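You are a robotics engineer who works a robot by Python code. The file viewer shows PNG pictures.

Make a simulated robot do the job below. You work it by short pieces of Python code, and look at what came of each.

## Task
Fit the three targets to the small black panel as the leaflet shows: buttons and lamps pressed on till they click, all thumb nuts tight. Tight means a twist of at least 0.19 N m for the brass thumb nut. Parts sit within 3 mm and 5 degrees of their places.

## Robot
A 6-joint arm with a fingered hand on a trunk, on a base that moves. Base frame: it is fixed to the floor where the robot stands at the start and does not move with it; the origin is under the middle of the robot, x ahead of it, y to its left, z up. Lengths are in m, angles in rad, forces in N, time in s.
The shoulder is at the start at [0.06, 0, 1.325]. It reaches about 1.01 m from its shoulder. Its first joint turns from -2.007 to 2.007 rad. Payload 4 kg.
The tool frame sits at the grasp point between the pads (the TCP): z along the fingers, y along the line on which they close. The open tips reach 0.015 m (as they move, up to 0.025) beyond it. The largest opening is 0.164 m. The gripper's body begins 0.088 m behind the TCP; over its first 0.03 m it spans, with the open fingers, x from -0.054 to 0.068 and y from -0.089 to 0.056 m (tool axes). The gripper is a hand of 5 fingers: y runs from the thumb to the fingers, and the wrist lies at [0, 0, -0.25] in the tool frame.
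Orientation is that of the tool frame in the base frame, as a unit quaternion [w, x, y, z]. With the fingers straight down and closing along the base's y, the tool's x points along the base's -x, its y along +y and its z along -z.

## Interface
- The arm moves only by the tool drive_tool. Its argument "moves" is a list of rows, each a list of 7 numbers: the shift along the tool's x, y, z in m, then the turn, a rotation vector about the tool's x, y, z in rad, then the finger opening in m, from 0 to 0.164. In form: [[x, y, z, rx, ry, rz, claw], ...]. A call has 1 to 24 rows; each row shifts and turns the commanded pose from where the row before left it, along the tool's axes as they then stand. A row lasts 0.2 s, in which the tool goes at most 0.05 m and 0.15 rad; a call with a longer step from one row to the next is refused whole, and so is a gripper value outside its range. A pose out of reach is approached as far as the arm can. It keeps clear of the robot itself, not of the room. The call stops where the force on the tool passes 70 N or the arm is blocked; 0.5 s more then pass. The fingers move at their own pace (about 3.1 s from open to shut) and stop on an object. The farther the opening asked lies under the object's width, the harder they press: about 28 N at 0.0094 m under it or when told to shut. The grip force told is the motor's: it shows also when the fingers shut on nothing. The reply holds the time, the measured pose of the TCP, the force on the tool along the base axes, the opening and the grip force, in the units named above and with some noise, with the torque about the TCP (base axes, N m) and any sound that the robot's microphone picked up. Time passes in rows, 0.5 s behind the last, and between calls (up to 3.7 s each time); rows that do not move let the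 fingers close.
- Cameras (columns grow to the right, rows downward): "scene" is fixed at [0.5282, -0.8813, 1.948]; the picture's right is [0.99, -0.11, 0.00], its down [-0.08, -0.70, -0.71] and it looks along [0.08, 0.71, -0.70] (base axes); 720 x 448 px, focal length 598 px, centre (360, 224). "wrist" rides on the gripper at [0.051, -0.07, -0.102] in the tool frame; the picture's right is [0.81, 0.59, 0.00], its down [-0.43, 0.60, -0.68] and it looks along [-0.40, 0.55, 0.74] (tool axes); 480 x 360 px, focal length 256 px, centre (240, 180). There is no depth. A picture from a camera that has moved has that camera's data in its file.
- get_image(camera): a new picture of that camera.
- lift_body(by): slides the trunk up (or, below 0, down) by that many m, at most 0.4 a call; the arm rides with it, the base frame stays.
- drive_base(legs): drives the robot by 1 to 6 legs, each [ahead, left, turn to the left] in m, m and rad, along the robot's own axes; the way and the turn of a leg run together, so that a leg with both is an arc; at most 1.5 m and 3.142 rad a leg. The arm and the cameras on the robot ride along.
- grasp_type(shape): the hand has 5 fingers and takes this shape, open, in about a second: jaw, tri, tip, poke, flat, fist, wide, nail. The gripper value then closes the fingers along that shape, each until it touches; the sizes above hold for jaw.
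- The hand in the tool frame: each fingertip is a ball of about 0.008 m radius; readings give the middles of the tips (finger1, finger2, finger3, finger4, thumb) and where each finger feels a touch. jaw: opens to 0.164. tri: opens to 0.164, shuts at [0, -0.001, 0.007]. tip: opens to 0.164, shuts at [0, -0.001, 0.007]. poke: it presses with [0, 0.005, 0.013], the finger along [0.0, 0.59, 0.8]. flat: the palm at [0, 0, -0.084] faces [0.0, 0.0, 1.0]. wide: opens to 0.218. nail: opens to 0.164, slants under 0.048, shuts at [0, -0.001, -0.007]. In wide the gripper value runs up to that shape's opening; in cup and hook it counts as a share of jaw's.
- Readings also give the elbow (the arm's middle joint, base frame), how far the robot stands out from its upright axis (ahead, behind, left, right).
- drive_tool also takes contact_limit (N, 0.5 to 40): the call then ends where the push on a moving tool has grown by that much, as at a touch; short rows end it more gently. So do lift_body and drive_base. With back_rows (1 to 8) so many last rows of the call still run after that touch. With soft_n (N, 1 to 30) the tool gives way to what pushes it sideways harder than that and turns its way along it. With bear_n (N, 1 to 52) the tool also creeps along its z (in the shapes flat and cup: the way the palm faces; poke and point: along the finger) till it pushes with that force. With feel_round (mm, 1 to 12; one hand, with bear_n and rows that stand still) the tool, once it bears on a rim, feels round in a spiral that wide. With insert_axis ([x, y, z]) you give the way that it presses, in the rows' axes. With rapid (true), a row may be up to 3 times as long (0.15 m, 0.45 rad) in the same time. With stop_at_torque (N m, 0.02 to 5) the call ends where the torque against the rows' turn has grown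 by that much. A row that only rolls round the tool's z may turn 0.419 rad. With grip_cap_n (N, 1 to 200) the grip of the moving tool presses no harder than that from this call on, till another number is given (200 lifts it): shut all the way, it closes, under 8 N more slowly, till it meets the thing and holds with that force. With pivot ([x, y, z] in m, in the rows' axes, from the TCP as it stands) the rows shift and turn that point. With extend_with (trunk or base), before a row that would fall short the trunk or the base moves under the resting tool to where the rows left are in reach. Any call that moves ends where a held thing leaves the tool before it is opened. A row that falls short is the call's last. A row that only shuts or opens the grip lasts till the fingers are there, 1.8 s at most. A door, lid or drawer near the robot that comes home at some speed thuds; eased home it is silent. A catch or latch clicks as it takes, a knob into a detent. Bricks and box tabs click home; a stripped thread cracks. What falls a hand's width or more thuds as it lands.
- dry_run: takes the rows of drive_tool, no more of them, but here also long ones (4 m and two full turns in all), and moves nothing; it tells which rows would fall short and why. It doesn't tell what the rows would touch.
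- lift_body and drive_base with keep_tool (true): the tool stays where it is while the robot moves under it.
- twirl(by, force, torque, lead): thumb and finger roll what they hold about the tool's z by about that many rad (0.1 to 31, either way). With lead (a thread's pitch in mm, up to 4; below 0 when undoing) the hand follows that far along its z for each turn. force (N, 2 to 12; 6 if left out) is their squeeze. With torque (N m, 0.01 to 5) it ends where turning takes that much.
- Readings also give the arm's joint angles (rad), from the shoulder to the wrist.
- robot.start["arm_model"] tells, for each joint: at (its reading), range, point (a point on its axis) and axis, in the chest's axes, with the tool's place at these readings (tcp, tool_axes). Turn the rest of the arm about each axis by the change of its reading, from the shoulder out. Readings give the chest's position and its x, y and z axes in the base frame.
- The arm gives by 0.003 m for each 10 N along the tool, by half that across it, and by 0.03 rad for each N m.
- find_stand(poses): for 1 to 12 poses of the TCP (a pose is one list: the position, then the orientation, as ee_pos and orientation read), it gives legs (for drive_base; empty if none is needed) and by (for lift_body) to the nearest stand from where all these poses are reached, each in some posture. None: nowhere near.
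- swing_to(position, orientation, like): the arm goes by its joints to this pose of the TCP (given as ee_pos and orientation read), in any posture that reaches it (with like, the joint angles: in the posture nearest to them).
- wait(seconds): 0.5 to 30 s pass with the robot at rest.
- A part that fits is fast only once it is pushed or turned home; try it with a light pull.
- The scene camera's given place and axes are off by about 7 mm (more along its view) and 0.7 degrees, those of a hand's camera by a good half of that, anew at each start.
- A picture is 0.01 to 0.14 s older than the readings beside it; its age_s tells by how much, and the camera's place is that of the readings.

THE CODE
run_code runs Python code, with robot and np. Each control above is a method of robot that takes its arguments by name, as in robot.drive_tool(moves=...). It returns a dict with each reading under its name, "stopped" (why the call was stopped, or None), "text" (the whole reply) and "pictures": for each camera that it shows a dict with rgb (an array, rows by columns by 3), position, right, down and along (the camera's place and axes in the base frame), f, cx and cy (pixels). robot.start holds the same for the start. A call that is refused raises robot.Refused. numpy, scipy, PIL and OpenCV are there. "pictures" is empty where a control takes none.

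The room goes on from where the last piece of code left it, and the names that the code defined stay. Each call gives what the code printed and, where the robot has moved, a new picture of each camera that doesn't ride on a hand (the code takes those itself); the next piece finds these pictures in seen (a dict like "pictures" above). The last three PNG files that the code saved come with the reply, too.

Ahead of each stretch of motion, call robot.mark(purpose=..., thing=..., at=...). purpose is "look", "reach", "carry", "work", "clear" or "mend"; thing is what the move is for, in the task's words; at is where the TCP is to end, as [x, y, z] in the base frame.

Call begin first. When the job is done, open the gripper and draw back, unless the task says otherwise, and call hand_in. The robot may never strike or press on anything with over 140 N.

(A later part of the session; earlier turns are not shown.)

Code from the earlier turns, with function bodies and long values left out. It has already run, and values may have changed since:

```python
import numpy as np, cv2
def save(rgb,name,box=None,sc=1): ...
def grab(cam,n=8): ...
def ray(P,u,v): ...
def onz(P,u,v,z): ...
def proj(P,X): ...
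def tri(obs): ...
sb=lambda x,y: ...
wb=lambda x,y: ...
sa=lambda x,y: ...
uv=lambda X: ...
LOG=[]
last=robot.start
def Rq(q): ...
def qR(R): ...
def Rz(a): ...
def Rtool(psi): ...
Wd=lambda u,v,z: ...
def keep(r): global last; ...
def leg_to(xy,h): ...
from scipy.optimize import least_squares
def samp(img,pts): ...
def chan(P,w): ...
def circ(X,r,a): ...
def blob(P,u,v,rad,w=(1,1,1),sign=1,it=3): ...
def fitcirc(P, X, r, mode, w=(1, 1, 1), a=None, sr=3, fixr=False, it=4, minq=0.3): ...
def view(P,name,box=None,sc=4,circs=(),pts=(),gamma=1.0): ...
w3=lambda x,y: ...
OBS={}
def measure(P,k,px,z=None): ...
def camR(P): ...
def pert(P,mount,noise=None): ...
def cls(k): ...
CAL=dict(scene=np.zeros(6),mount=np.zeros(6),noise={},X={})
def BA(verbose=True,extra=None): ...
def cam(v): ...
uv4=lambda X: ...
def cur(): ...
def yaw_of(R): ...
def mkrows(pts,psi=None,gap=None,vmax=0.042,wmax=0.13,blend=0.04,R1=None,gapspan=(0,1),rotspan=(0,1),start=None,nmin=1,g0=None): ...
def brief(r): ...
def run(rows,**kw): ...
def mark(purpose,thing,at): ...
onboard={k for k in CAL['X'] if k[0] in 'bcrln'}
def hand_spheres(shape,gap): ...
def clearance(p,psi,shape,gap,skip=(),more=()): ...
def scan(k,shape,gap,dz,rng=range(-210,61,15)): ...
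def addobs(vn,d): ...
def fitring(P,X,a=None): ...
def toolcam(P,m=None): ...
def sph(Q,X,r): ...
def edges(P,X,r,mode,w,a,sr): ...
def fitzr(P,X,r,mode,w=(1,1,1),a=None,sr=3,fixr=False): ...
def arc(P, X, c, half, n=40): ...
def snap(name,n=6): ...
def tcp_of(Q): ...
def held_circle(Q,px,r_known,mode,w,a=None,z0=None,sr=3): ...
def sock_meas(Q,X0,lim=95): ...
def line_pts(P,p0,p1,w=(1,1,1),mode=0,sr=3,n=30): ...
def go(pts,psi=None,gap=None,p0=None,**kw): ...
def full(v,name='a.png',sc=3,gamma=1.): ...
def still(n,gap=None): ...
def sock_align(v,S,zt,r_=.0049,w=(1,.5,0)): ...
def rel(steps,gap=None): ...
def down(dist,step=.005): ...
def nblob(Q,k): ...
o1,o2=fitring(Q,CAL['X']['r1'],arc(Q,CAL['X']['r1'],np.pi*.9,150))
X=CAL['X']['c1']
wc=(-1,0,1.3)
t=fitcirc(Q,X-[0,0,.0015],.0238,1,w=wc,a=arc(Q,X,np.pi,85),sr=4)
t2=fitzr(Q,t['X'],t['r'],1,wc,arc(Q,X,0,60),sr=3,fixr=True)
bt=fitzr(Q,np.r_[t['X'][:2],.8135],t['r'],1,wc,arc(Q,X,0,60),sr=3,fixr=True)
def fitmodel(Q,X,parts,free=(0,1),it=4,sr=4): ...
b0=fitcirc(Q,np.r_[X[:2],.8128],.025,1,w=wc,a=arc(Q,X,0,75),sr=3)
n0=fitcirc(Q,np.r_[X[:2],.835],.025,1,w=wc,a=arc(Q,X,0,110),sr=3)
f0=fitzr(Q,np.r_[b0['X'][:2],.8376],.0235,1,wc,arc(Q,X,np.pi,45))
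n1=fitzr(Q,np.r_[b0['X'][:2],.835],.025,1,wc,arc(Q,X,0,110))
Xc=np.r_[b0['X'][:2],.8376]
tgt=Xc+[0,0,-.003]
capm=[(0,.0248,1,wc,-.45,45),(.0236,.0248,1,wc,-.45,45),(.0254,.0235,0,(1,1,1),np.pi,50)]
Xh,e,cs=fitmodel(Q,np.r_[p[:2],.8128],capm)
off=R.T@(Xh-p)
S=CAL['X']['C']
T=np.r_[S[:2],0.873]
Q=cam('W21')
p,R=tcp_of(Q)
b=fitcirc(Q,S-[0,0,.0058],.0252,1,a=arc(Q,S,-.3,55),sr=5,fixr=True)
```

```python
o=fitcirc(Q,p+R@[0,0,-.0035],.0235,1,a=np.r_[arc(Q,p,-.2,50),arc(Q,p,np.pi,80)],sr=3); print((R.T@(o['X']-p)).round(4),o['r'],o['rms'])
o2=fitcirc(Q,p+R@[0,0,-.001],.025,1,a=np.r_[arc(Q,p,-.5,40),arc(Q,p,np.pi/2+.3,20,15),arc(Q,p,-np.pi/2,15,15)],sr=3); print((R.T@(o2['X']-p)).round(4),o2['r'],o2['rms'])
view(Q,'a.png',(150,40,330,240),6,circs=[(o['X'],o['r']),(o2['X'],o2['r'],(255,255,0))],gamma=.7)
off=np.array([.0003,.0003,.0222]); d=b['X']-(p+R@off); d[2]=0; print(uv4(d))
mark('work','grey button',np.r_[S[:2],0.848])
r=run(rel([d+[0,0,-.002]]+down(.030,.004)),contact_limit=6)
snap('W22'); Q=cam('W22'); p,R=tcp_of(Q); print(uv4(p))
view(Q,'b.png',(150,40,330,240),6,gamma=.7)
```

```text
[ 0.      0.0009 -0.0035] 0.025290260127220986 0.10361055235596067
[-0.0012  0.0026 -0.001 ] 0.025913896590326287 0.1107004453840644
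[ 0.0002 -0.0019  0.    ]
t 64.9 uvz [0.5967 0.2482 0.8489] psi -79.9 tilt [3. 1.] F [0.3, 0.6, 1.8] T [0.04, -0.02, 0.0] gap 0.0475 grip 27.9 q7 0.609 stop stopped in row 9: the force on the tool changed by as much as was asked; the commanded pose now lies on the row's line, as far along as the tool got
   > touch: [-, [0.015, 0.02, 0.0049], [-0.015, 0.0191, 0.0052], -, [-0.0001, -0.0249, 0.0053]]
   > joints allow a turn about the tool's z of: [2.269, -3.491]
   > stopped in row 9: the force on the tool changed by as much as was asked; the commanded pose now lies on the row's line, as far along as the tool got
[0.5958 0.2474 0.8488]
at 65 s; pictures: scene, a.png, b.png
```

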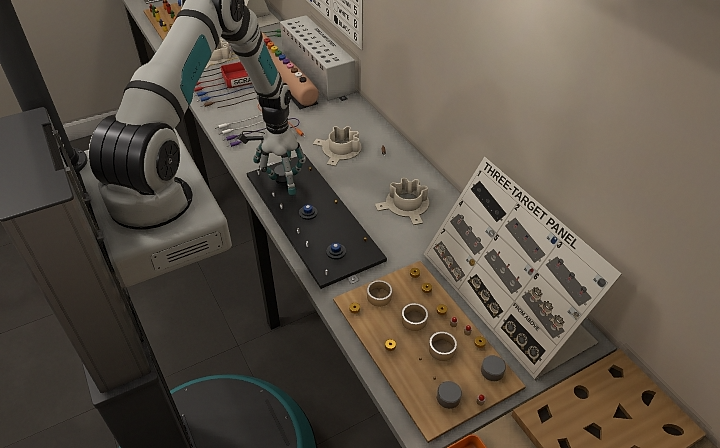

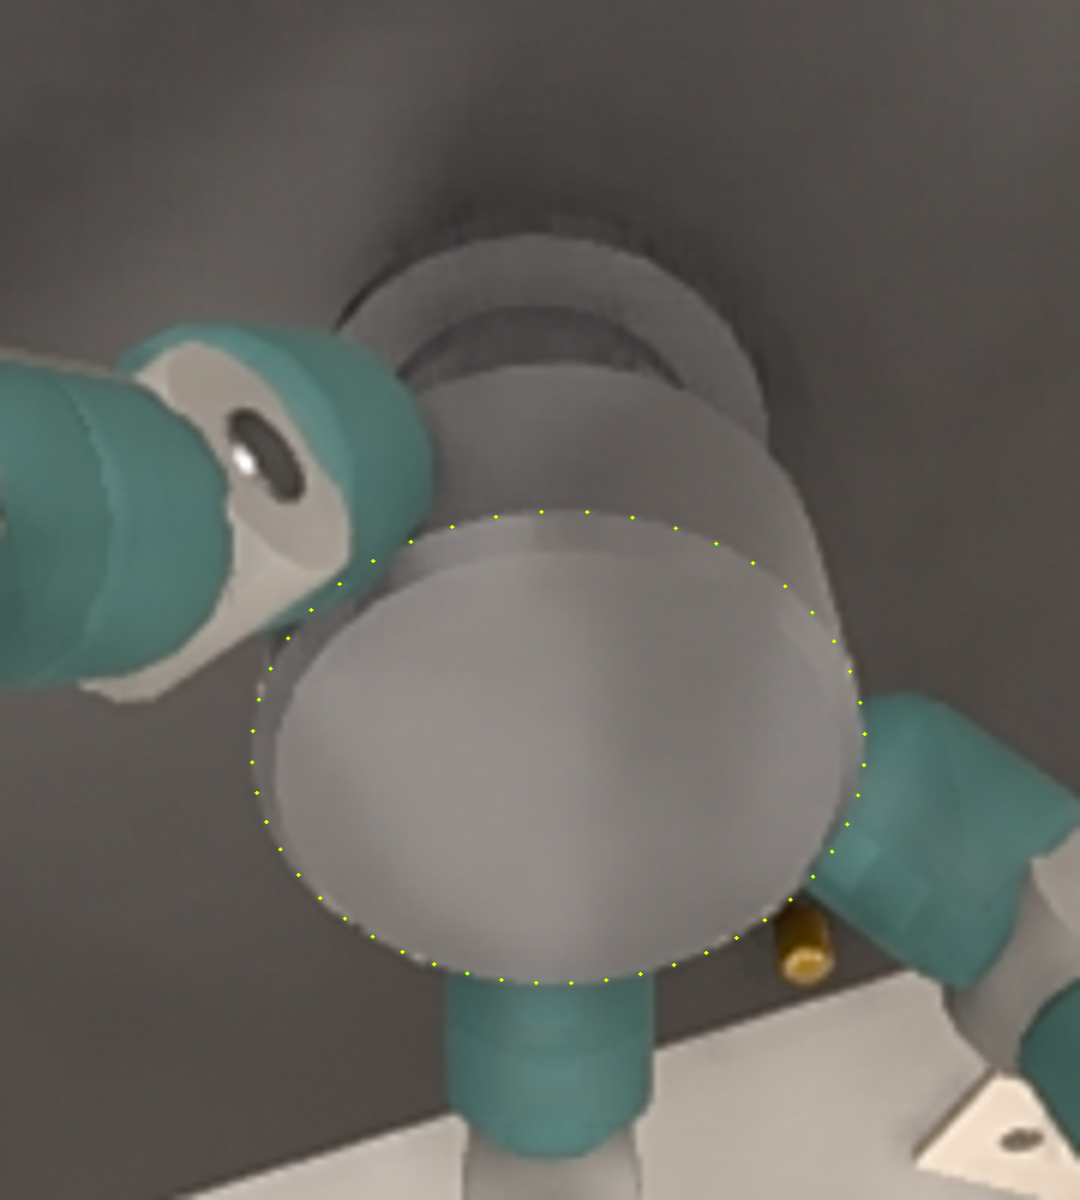

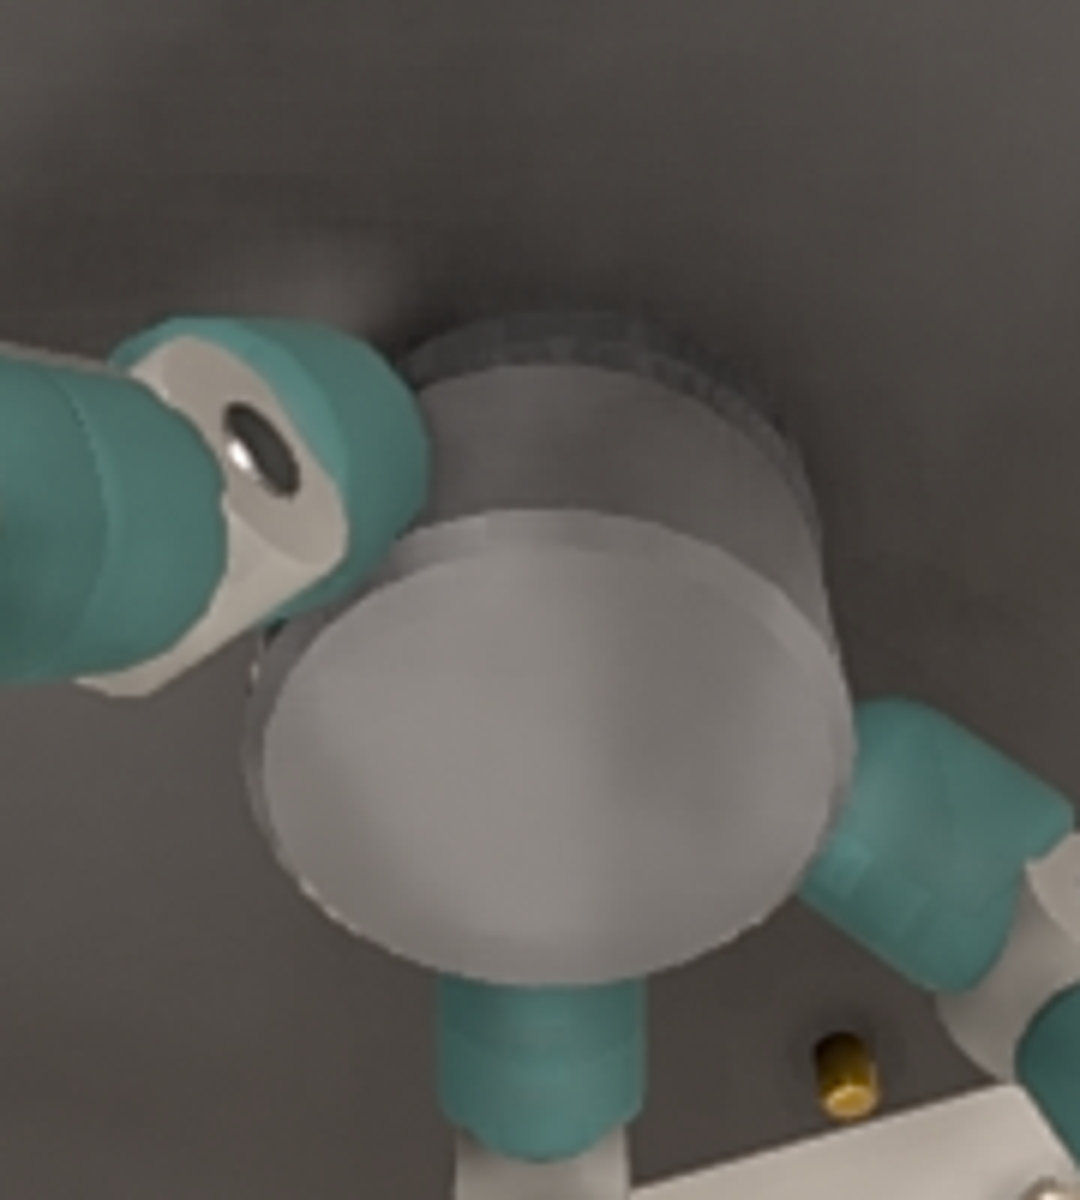

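```python
r=run(rel(down(.012,.0015)),contact_limit=25)
snap('W23'); Q=cam('W23'); p,R=tcp_of(Q); print(uv4(p))
view(Q,'b.png',(150,40,330,240),6,gamma=.7)
```

```text
t 66.8 uvz [0.5971 0.2479 0.8418] psi -80.0 tilt [2. 4.] F [-0.4, -1.8, 11.9] T [-0.06, 0.09, 0.02] gap 0.0484 grip 28.0 q7 0.606 stop None
   > touch: [-, [0.0149, 0.0197, 0.0043], [-0.0148, 0.0187, 0.0051], -, [0.0001, -0.0247, 0.0054]]
   > joints allow a turn about the tool's z of: [2.269, -3.491]
   > heard: snap
[0.597  0.2479 0.8421]
at 67 s; pictures: scene, b.png
```

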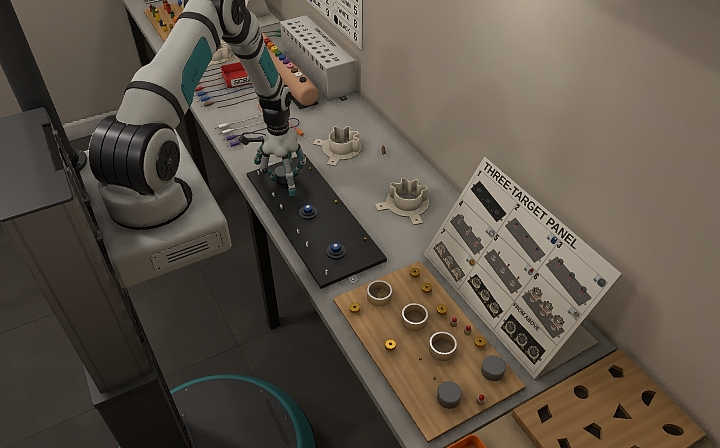

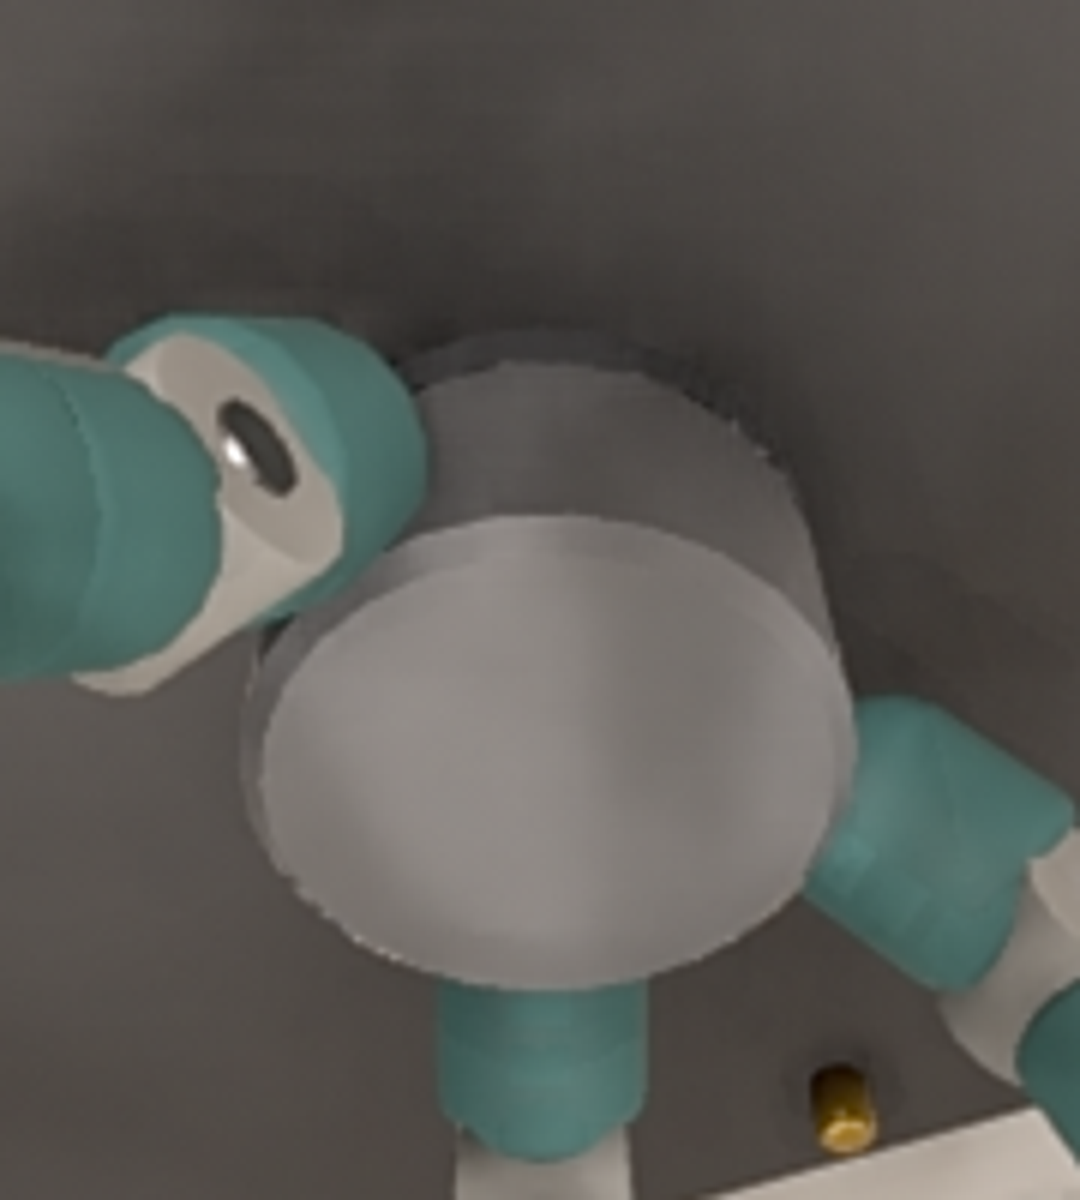

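```python
r=run(rel([[0,0,.003],[0,0,.003],[0,0,.002]])+still(2))
snap('W24'); Q=cam('W24'); p,R=tcp_of(Q); print(uv4(p))
view(Q,'b.png',(150,40,330,240),6,gamma=.7)
```

```text
t 67.9 uvz [0.5979 0.2477 0.8425] psi -80.0 tilt [1. 2.] F [0.8, 0.9, -5.0] T [0.01, -0.01, -0.01] gap 0.0475 grip 27.5 q7 0.606 stop None
   > mean force: [0.57, 1.07, -4.71]
   > touch: [-, [0.015, 0.0202, 0.0051], [-0.0136, 0.0198, 0.0052], -, [0.0002, -0.0242, 0.0052]]
   > joints allow a turn about the tool's z of: [2.269, -3.491]
[0.5971 0.248  0.8427]
at 68 s; pictures: scene, b.png
```

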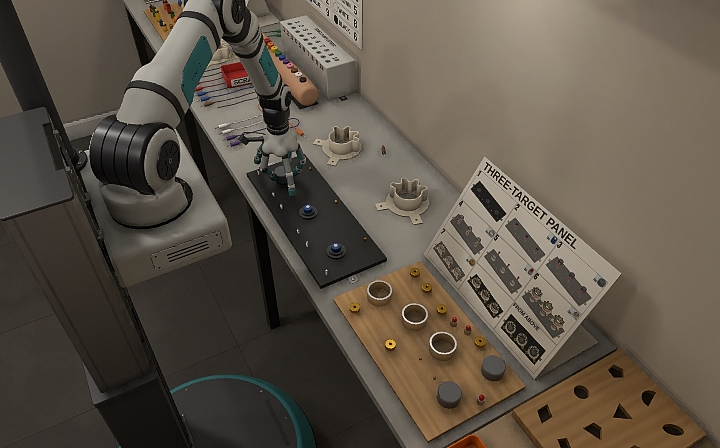

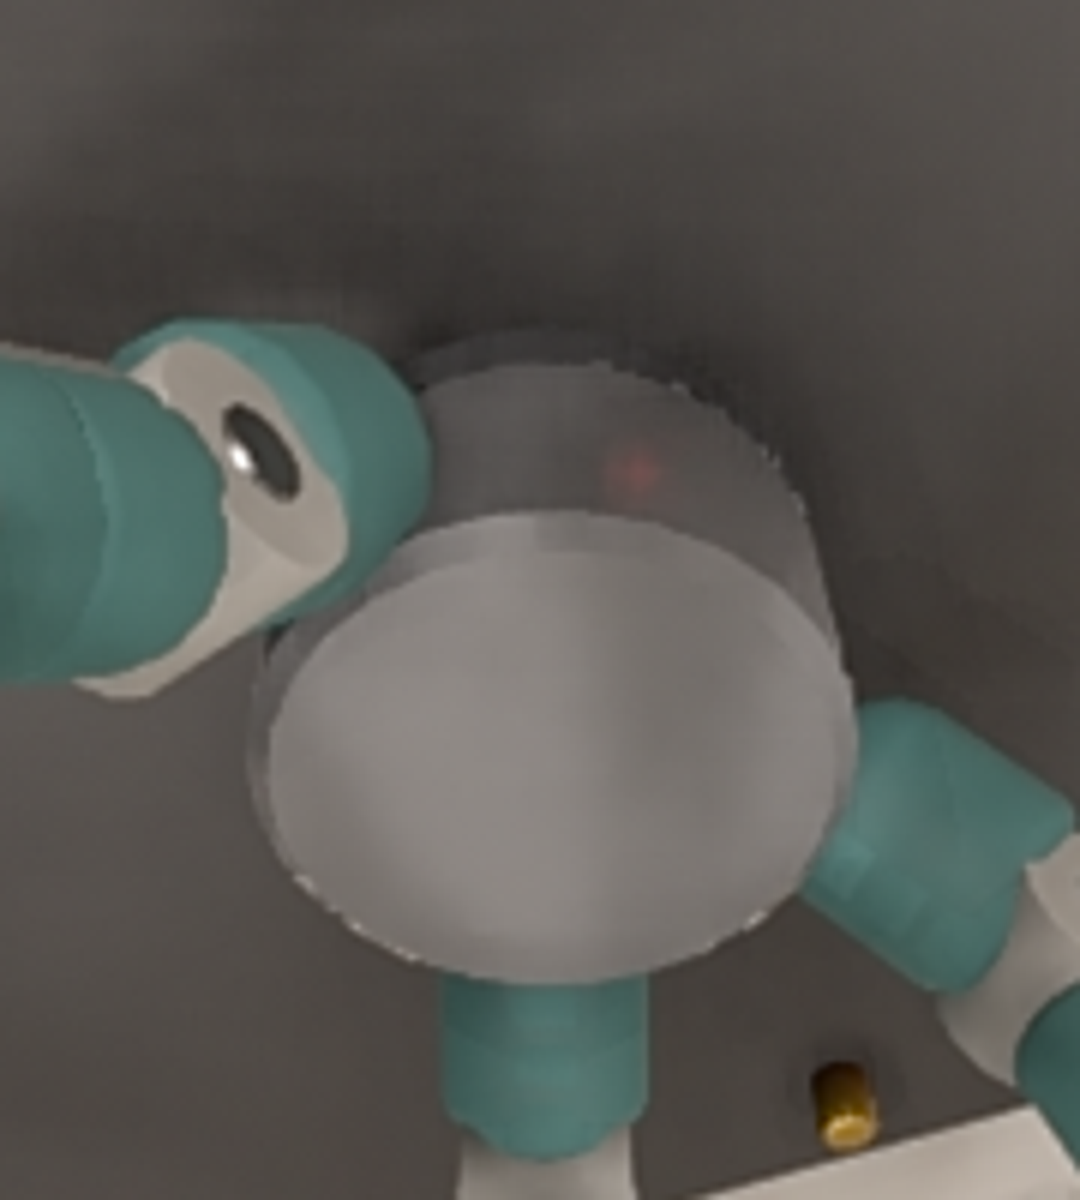

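```python
def cap_meas(Q,X):
    return fitcirc(Q,np.r_[X[:2],.839],.025,1,w=wc,a=np.r_[arc(Q,X,-.2,50),arc(Q,X,np.pi,80)],sr=4)
o=cap_meas(cam('W19'),CAL['X']['c1']); print('c1 check',uv4(o['X']),o['r'],o['rms'])
p=p+[0,0,.002]; X=CAL['X']['c2']
mark('clear','grey button',p+[0,0,.02]); run(still(1,.064))
mark('reach','grey button',X)
go([p+[0,0,.062],X+[0,0,.066],X+[0,0,.04]],psi=-68,p0=p,blend=.035)
snap('W25'); Q=cam('W25'); p,R=tcp_of(Q)
o=cap_meas(Q,X); print('c2',uv4(o['X']),o['r'],o['rms'],uv4(X),uv4(p))
view(Q,'a.png',None,3,circs=[(o['X'],o['r'])])
```

```text
c1 check [ 0.556  -0.3312  0.839 ] 0.02447940168912001 0.19595242091175452
t 69.8 uvz [0.5972 0.2474 0.8425] psi -79.9 tilt [0. 0.] F [-0.4, -0.4, 0.6] T [-0.02, -0.03, -0.02] gap 0.0641 grip 0.1 q7 0.607 stop None
   > mean force: [0.21, -0.1, 0.33]
   > joints allow a turn about the tool's z of: [2.269, -3.491]
t 75.7 uvz [ 0.6114 -0.5585  0.8751] psi -68.0 tilt [-2.  1.] F [0.5, -0.8, 0.4] T [-0.01, 0.01, 0.02] gap 0.0642 grip 0.0 q7 -1.164 stop None
   > joints allow a turn about the tool's z of: [4.189, -1.745]
c2 [ 0.6116 -0.5569  0.839 ] 0.024356620652072992 0.19914559507626634 [ 0.6121 -0.5576  0.8376] [ 0.6115 -0.5584  0.8754]
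at 76 s; pictures: scene, a.png
```

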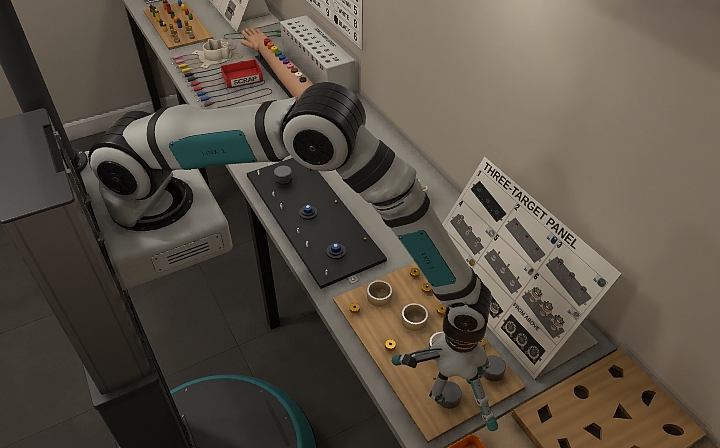

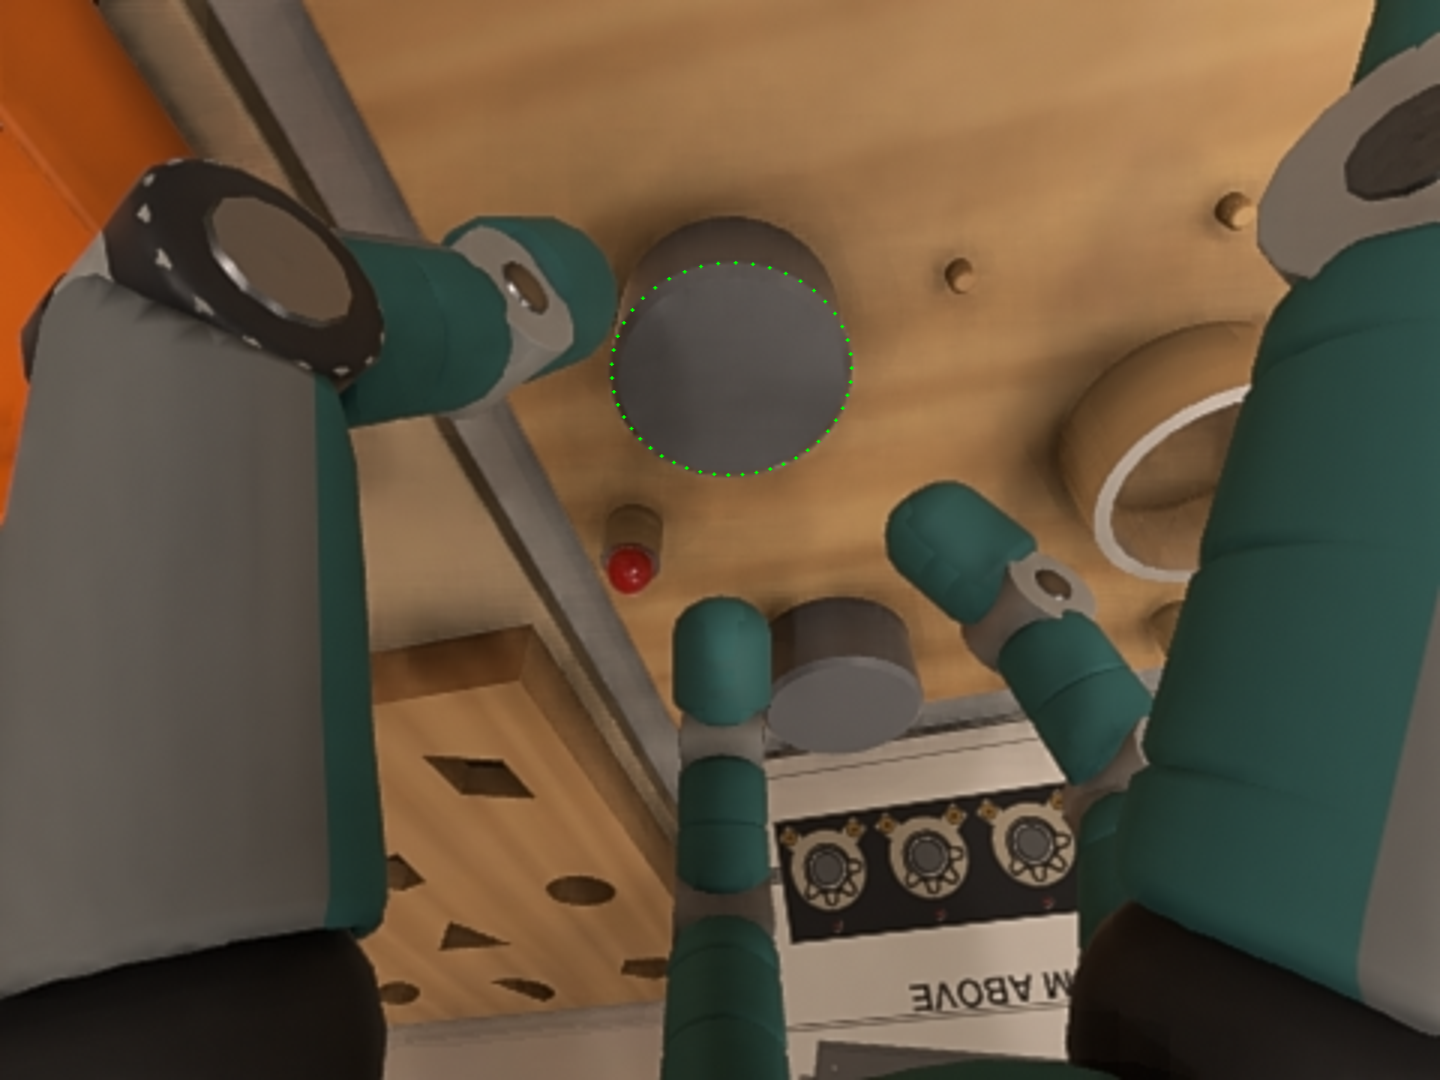

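```python
def touches():
    import re
    l=[x for x in last['text'].split('\n') if x.startswith('touch:')]
    return np.array([[float(t) for t in m.split(',')] for m in re.findall(r'\[(-?[\d.]+, -?[\d.]+, -?[\d.]+)\]',l[0])]) if l else np.zeros((0,3))
def cap_hover(v,S):
    Q=cam(v); p,R=tcp_of(Q)
    b=fitcirc(Q,S-[0,0,.0058],.0252,1,a=arc(Q,S,-.3,55),sr=5,fixr=True)
    o=fitcirc(Q,p+R@[0,0,-.0035],.0252,1,a=np.r_[arc(Q,p,-.2,50),arc(Q,p,np.pi,80)],sr=4)
    oc=R.T@(o['X']-p); lat=oc[:2]@[.809,.588]; off=np.array([.809,.588,0])*lat*.7
    d=b['X']-(p+R@off); d[2]=0
    print('socket',uv4(b['X']),round(b['rms'],2),'cap in tool',oc.round(4),round(o['r'],4),'tcp',uv4(p),'d',uv4(d))
    view(Q,'a.png',(150,40,330,240),5,circs=[(b['X'],.0252),(o['X'],o['r'],(255,255,0))],gamma=.7); return d,p
tgt=np.r_[(o['X'][:2]+X[:2])/2,.8346]
go([tgt+[0,0,.02],tgt],p0=p,vmax=.02,tail=still(3,.03),grip_cap_n=28)
assert len(touches())==3 and last['grasp_force']>20
onboard.discard('c2'); S=CAL['X']['B']; p=tgt
mark('carry','grey button',np.r_[S[:2],0.849])
T=np.r_[S[:2],0.873]
go([p+[0,0,.065],np.r_[T[:2],0.90],T],p0=p,blend=.035)
snap('W26'); d,p=cap_hover('W26',S)
```

```text
t 78.5 uvz [ 0.6115 -0.5559  0.8339] psi -68.0 tilt [-2.  1.] F [-0.9, 0.8, 0.3] T [0.04, 0.0, 0.02] gap 0.0474 grip 27.9 q7 -1.162 stop None
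   > mean force: [0.14, 0.2, 0.29]
   > touch: [-, [0.0138, 0.0196, 0.006], [-0.0155, 0.021, 0.0057], -, [-0.0008, -0.0236, 0.0045]]
   > joints allow a turn about the tool's z of: [4.189, -1.745]
t 83.6 uvz [0.5924 0.0791 0.8746] psi -68.0 tilt [-3. -3.] F [0.9, -0.1, -0.1] T [0.01, 0.01, -0.02] gap 0.0474 grip 28.3 q7 0.133 stop None
   > touch: [-, [0.0138, 0.0216, 0.0062], [-0.0151, 0.0224, 0.0061], -, [-0.0006, -0.0235, 0.0047]]
   > joints allow a turn about the tool's z of: [2.793, -3.142]
socket [0.5965 0.0827 0.8238] 0.1 cap in tool [-0.002   0.0016 -0.0035] 0.0251 tcp [0.5915 0.0793 0.8744] d [0.0051 0.0039 0.    ]
at 84 s; pictures: scene, a.png
```

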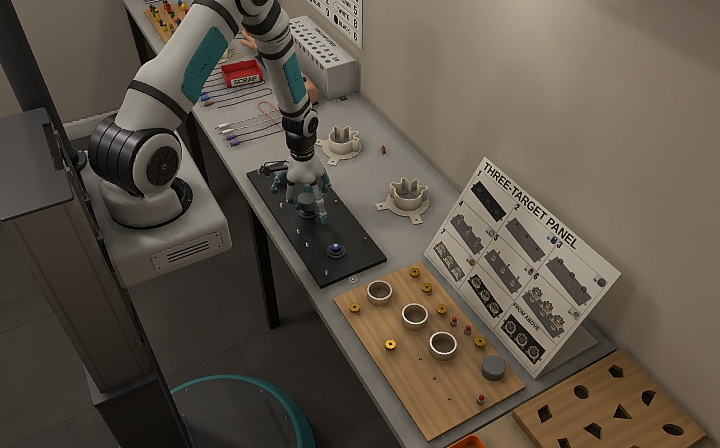

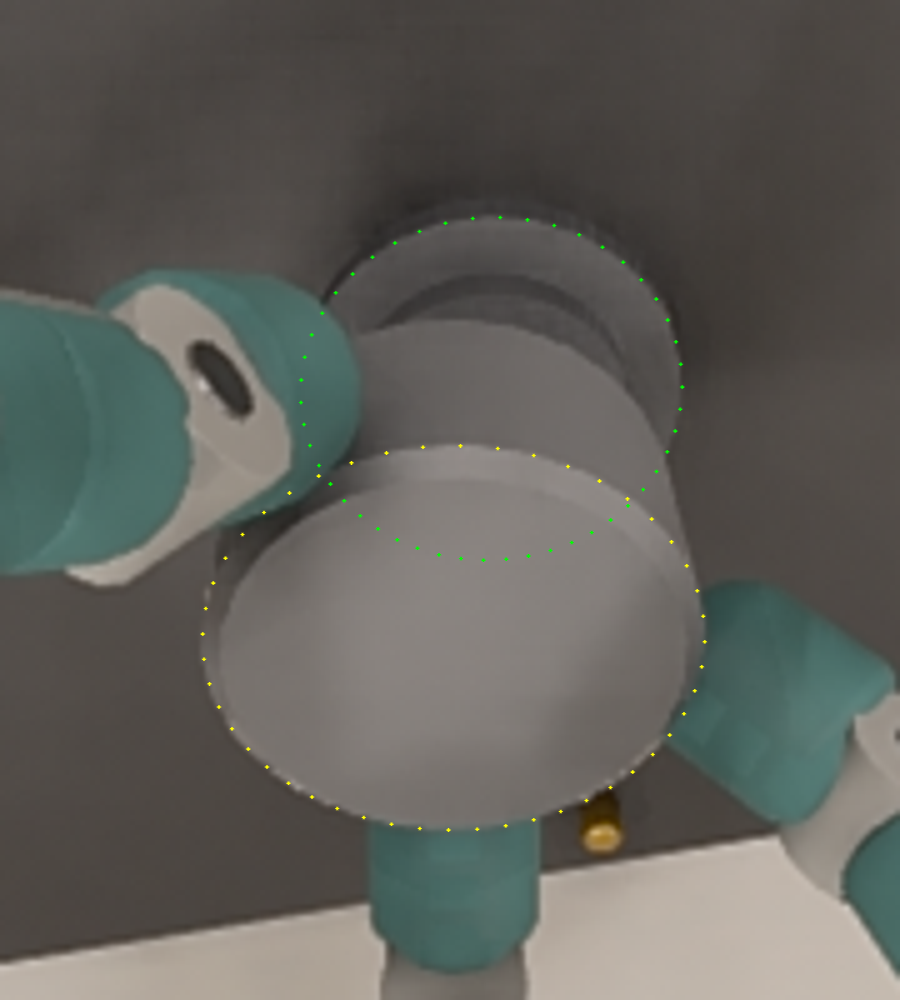

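```python
print(last['joint angles'],last['chest position'],last['chest axes'],last['robot x, y, heading'])
r=keep(robot.wait(seconds=.5)); brief(r)
print(last['joint angles'],last['chest position'],last['chest axes'],last['robot x, y, heading'])
snap('W27'); d,p=cap_hover('W27',S)
for L in LOG[2:]: print(L['clock'],L['joint angles'],L['chest position'],L['chest axes'][2],L['chest axes'][0][1])
```

```text
[-0.529, 0.934, 0.0, 1.936, 0.009, 0.272, 0.133] [0.1869, -0.0795, 1.3259] [[0.9219, 0.3875, -0.0015], [-0.3875, 0.9219, -0.0019], [0.0007, 0.0023, 1.0]] [0.1848, -0.0808, 0.405]
t 84.1 uvz [0.5925 0.0793 0.8747] psi -68.0 tilt [-2. -4.] F [-0.6, -0.1, -0.1] T [0.01, -0.02, 0.02] gap 0.0474 grip 28.0 q7 0.133 stop None
   > mean force: [-0.13, -0.47, -0.72]
   > touch: [-, [0.0136, 0.0216, 0.0056], [-0.0151, 0.0214, 0.0055], -, [-0.0018, -0.0245, 0.0049]]
[-0.529, 0.934, 0.0, 1.936, 0.007, 0.272, 0.133] [0.1868, -0.0794, 1.3259] [[0.9219, 0.3875, -0.0015], [-0.3875, 0.9219, -0.0019], [0.0006, 0.0024, 1.0]] [0.1848, -0.0808, 0.405]
socket [0.5965 0.0829 0.8238] 0.1 cap in tool [-0.002   0.0016 -0.0035] 0.0251 tcp [0.5916 0.0794 0.8744] d [0.005  0.0039 0.    ]
6.5 [0.307, 0.632, 0.0, 2.046, 0.01, 0.464, -0.815] [0.1881, -0.0823, 1.3242] [0.0012, 0.0008, 1.0] 0.3875
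8.9 [0.166, 0.888, 0.0, 1.873, -0.003, 0.38, 0.269] [0.1884, -0.0819, 1.3242] [0.0014, 0.0011, 1.0] 0.3875
10.4 [0.155, 1.066, 0.0, 1.77, -0.003, 0.305, 0.279] [0.1886, -0.0818, 1.3242] [0.0015, 0.0012, 1.0] 0.3875
11.8 [0.157, 1.072, 0.0, 1.766, -0.003, 0.302, 0.278] [0.1886, -0.0818, 1.3242] [0.0015, 0.0012, 1.0] 0.3875
15.4 [-0.791, 1.051, 0.0, 1.58, -0.002, 0.511, 1.222] [0.186, -0.0793, 1.3238] [0.0003, 0.0029, 1.0] 0.3875
16.6 [-0.789, 1.129, 0.0, 1.52, 0.005, 0.487, 1.216] [0.186, -0.0793, 1.3238] [0.0003, 0.0029, 1.0] 0.3875
18.5 [-0.791, 1.15, 0.0, 1.51, 0.003, 0.475, 1.22] [0.1861, -0.0794, 1.3237] [0.0003, 0.0028, 1.0] 0.3874
20.8 [-0.789, 1.147, 0.0, 1.515, 0.005, 0.473, 1.216] [0.186, -0.0792, 1.3238] [0.0003, 0.003, 1.0] 0.3875
26.1 [0.667, 0.944, 0.0, 1.866, 0.012, 0.328, -0.939] [0.1883, -0.0824, 1.3262] [0.0014, 0.0001, 1.0] 0.3875
29.1 [0.674, 1.049, 0.0, 1.813, 0.016, 0.276, -0.951] [0.1883, -0.0825, 1.3262] [0.0015, 0.0001, 1.0] 0.3875
33.7 [-0.534, 0.962, 0.0, 1.909, -0.005, 0.265, 0.278] [0.1872, -0.0789, 1.3247] [0.0006, 0.0024, 1.0] 0.3875
35.8 [-0.531, 1.025, 0.0, 1.869, -0.003, 0.243, 0.272] [0.187, -0.0789, 1.3246] [0.0005, 0.0024, 1.0] 0.3875
37.5 [-0.531, 1.026, 0.0, 1.871, -0.005, 0.241, 0.276] [0.1872, -0.0788, 1.3247] [0.0006, 0.0024, 1.0] 0.3875
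42.1 [0.714, 1.018, 0.0, 1.693, 0.007, 0.433, -1.038] [0.1882, -0.0828, 1.3244] [0.0016, 0.0, 1.0] 0.3874
44.7 [0.712, 1.11, 0.0, 1.635, 0.009, 0.398, -1.038] [0.1883, -0.0828, 1.3244] [0.0016, -0.0001, 1.0] 0.3875
48.5 [-0.162, 0.915, 0.0, 2.082, 0.03, 0.143, -0.187] [0.1867, -0.0793, 1.3243] [0.001, 0.0017, 1.0] 0.3875
50.4 [-0.173, 0.979, 0.0, 2.044, 0.028, 0.115, -0.173] [0.1868, -0.0794, 1.3242] [0.0011, 0.0016, 1.0] 0.3875
52.1 [-0.173, 0.981, 0.0, 2.044, 0.035, 0.117, -0.18] [0.1867, -0.0792, 1.3243] [0.001, 0.0018, 1.0] 0.3875
55.2 [0.468, 0.88, 0.0, 2.1, 0.014, 0.161, -0.661] [0.187, -0.0812, 1.3252] [0.0013, 0.0005, 1.0] 0.3875
57.9 [0.471, 1.0, 0.0, 2.03, 0.021, 0.11, -0.67] [0.1871, -0.0813, 1.3252] [0.0014, 0.0005, 1.0] 0.3875
62.6 [-0.791, 1.075, 0.0, 1.559, 0.002, 0.504, 0.609] [0.1862, -0.0782, 1.3246] [0.0003, 0.0029, 1.0] 0.3875
64.9 [-0.789, 1.131, 0.0, 1.531, 0.0, 0.476, 0.609] [0.1861, -0.0783, 1.3245] [0.0002, 0.0028, 1.0] 0.3875
66.8 [-0.787, 1.152, 0.0, 1.508, 0.003, 0.478, 0.606] [0.1859, -0.0801, 1.3257] [-0.0001, 0.0021, 1.0] 0.3874
67.9 [-0.787, 1.145, 0.0, 1.517, 0.003, 0.478, 0.606] [0.187, -0.0777, 1.3244] [0.0005, 0.0033, 1.0] 0.3873
69.8 [-0.787, 1.145, 0.0, 1.517, 0.002, 0.476, 0.607] [0.1867, -0.0782, 1.3246] [0.0003, 0.003, 1.0] 0.3875
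75.7 [0.777, 1.105, 0.0, 1.477, -0.002, 0.56, -1.164] [0.1884, -0.0833, 1.3251] [0.0017, -0.0002, 1.0] 0.3875
78.5 [0.775, 1.201, 0.0, 1.419, -0.002, 0.524, -1.162] [0.1884, -0.0834, 1.3251] [0.0017, -0.0003, 1.0] 0.3875
83.6 [-0.529, 0.934, 0.0, 1.936, 0.009, 0.272, 0.133] [0.1869, -0.0795, 1.3259] [0.0007, 0.0023, 1.0] 0.3875
84.1 [-0.529, 0.934, 0.0, 1.936, 0.007, 0.272, 0.133] [0.1868, -0.0794, 1.3259] [0.0006, 0.0024, 1.0] 0.3875
at 84 s; pictures: scene, a.png
```

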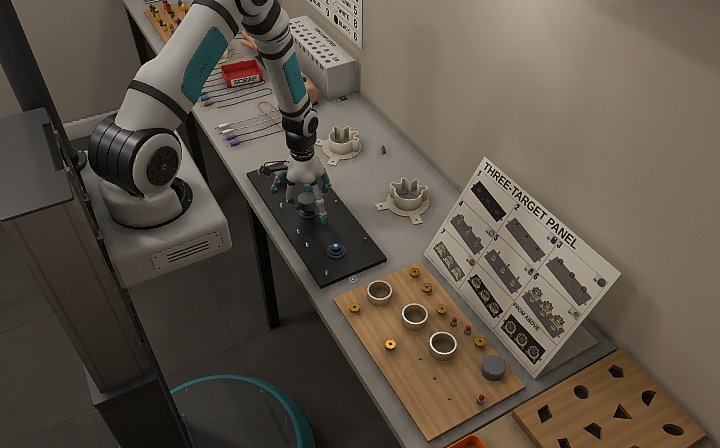

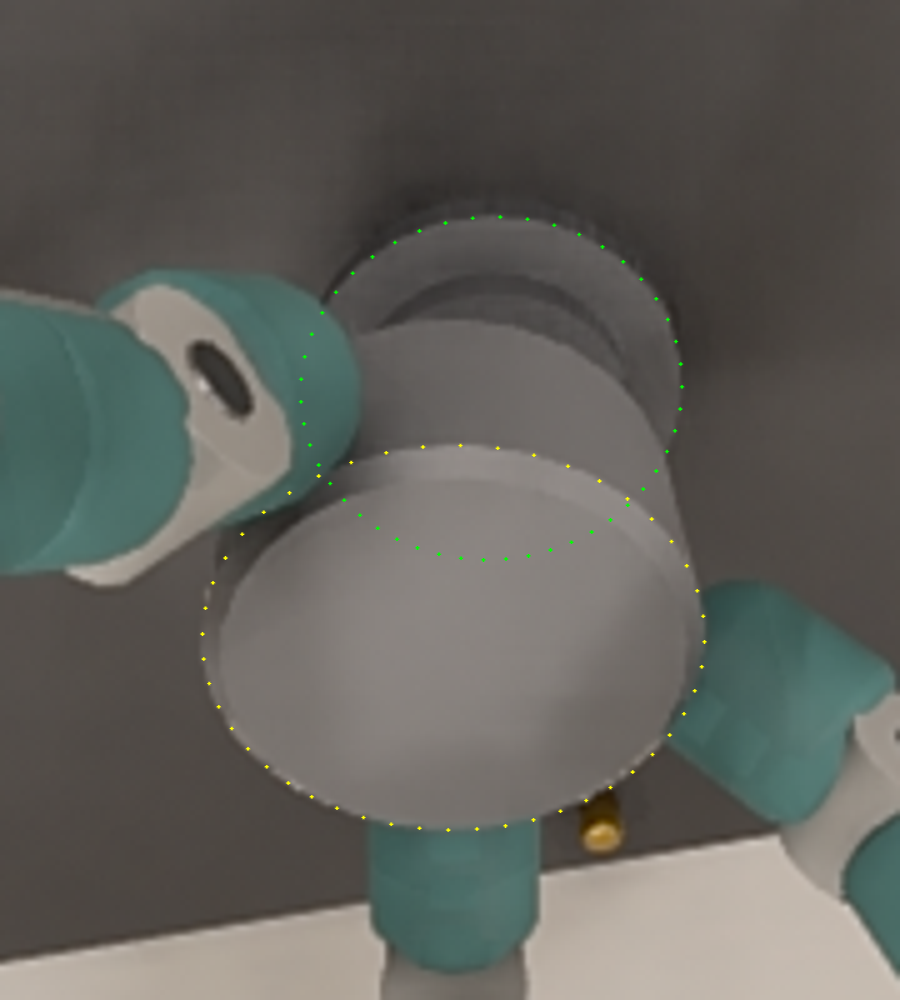

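```python
off=np.array([-.001,.0013,0]); Q=cam('W27'); p,R=tcp_of(Q)
b=fitcirc(Q,S-[0,0,.0058],.0252,1,a=arc(Q,S,-.3,55),sr=5,fixr=True); d=b['X']-(p+R@off); d[2]=0; print(uv4(d))
mark('work','grey button',np.r_[S[:2],0.843])
r=run(rel([d*.6+[0,0,-.001],d*.3+[0,0,-.003]]+down(.030,.005)),contact_limit=6)
snap('W28'); Q=cam('W28'); p,R=tcp_of(Q); print(uv4(p))
view(Q,'b.png',(150,40,330,240),5,gamma=.7)
```

```text
[0.0034 0.0039 0.    ]
t 86.2 uvz [0.6007 0.087  0.8493] psi -68.0 tilt [-4. -0.] F [-0.6, 0.0, 2.3] T [0.03, 0.04, -0.01] gap 0.047 grip 27.7 q7 0.136 stop stopped in row 8: the force on the tool changed by as much as was asked; the commanded pose now lies on the row's line, as far along as the tool got
   > touch: [-, [0.0138, 0.0214, 0.0061], [-0.0149, 0.0227, 0.0058], -, [-0.0013, -0.0247, 0.0053]]
   > joints allow a turn about the tool's z of: [2.793, -3.142]
   > stopped in row 8: the force on the tool changed by as much as was asked; the commanded pose now lies on the row's line, as far along as the tool got
[0.5991 0.0861 0.8488]
at 86 s; pictures: scene, b.png
```

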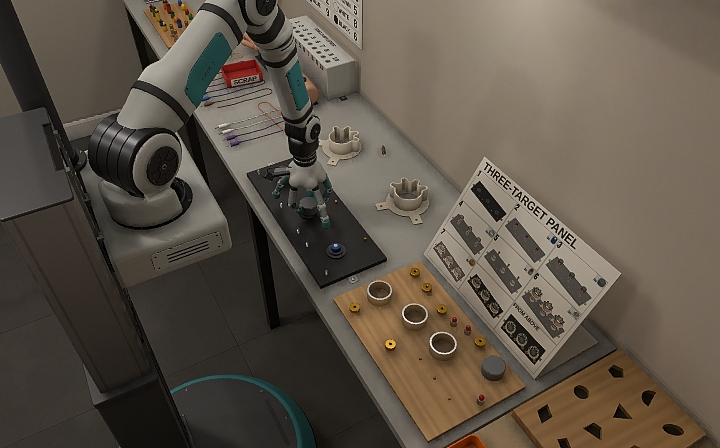

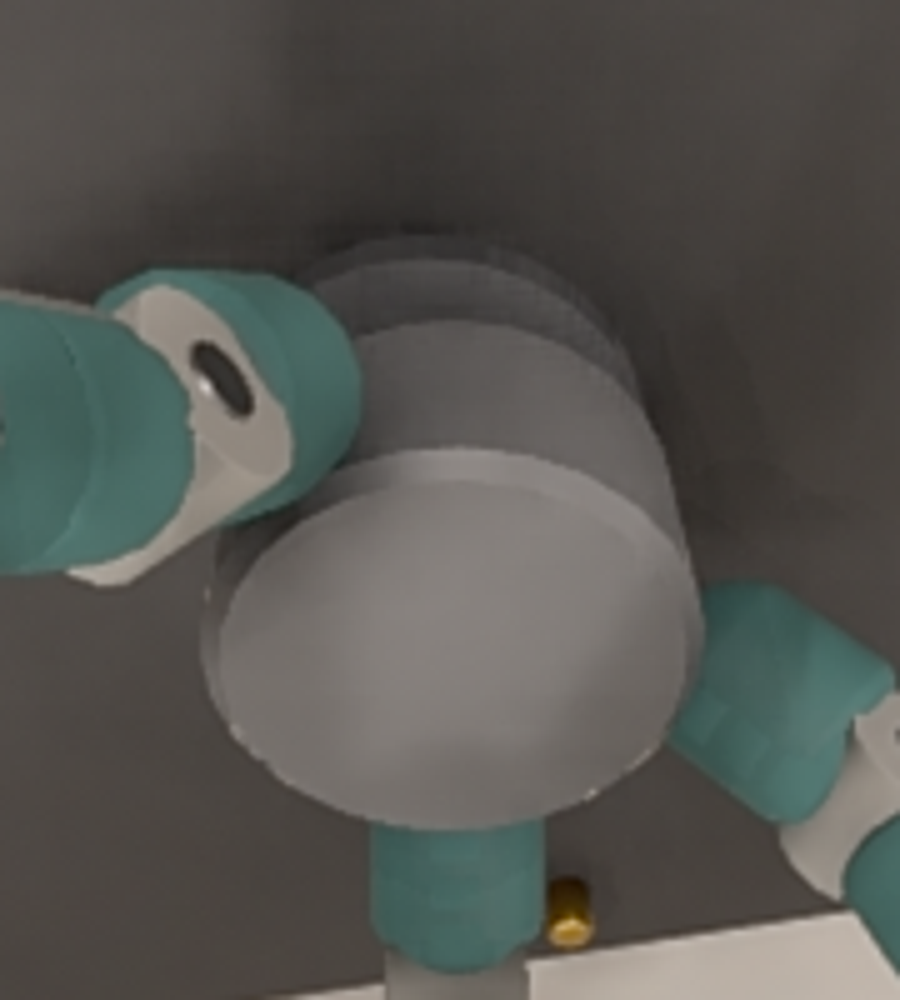

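```python
b=fitcirc(Q,S-[0,0,.0058],.0252,1,a=arc(Q,S,-.1,45),sr=4,fixr=True); d=b['X']-(p+R@off); d[2]=0; print(uv4(b['X']),b['rms'],uv4(d))
mark('mend','grey button',np.r_[S[:2],0.849])
r=run(rel([[0,0,.003],d*.5,d*.5,[0,0,-.002],[0,0,-.002],[0,0,-.002]]),contact_limit=5)
snap('W29'); Q=cam('W29'); p,R=tcp_of(Q); print(uv4(p))
b=fitcirc(Q,S-[0,0,.0138],.0252,-1,a=arc(Q,S,-.1,45),sr=3,fixr=True); d=b['X']-(p+R@off); d[2]=0; print(uv4(b['X']),b['rms'],uv4(d))
view(Q,'b.png',(150,40,330,240),5,gamma=.7,circs=[(S-[0,0,.0058],.0252),(S-[0,0,.0138],.0252)])
```

```text
[0.5965 0.0833 0.8238] 0.10033280212921013 [-0.0042 -0.0023  0.    ]
t 88.1 uvz [0.5957 0.0842 0.85  ] psi -68.0 tilt [-4.  2.] F [-1.0, 0.2, 2.3] T [0.02, 0.0, 0.0] gap 0.0471 grip 28.0 q7 0.136 stop stopped in row 6: the force on the tool changed by as much as was asked; the commanded pose now lies on the row's line, as far along as the tool got
   > touch: [-, [0.0152, 0.0201, 0.0059], [-0.0135, 0.0223, 0.0049], -, [-0.0008, -0.0235, 0.0053]]
   > joints allow a turn about the tool's z of: [2.793, -3.142]
   > stopped in row 6: the force on the tool changed by as much as was asked; the commanded pose now lies on the row's line, as far along as the tool got
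[0.5952 0.0837 0.8493]
[0.5969 0.0838 0.8158] 0.25252431620653487 [0.0001 0.0005 0.    ]
at 88 s; pictures: scene, b.png
```

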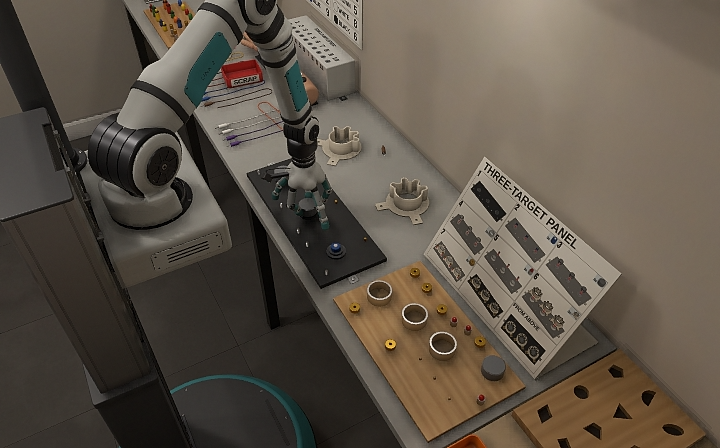

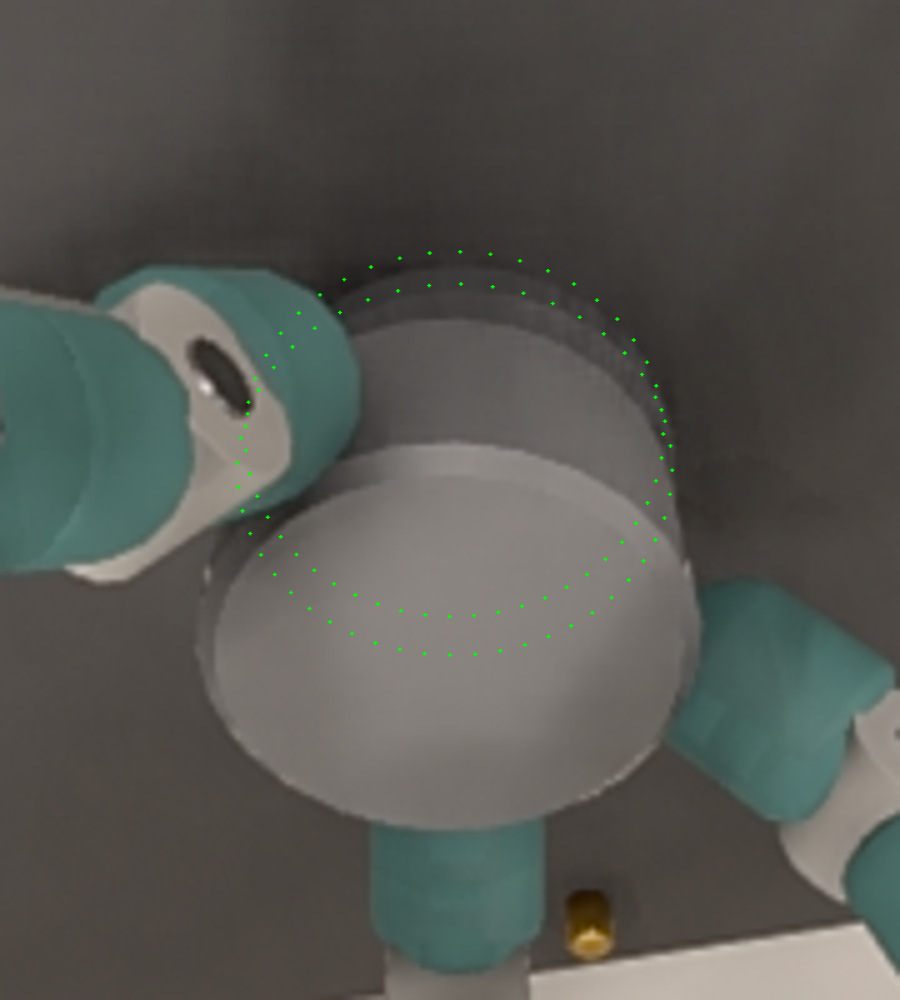

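```python
mark('work','grey button',np.r_[S[:2],0.843])
r=run(rel(down(.013,.0019)),contact_limit=25)
snap('W30'); Q=cam('W30'); p,R=tcp_of(Q); print(uv4(p))
if 'snap' in r['text'] or 'click' in r['text']:
    r=run(rel([[0,0,.004],[0,0,.0035]])+still(2))
view(Q,'b.png',(150,40,330,240),5,gamma=.7)
```

```text
t 89.8 uvz [0.5963 0.0843 0.8445] psi -68.1 tilt [ 6. 10.] F [0.0, -3.3, 23.6] T [0.31, -0.28, -0.01] gap 0.0487 grip 28.1 q7 0.141 stop None
   > touch: [-, [0.0128, 0.0181, 0.0031], [-0.016, 0.0187, 0.0038], -, [-0.0015, -0.0259, 0.0064]]
   > joints allow a turn about the tool's z of: [2.793, -3.142]
[0.596  0.084  0.8449]
at 90 s; pictures: scene, b.png
```

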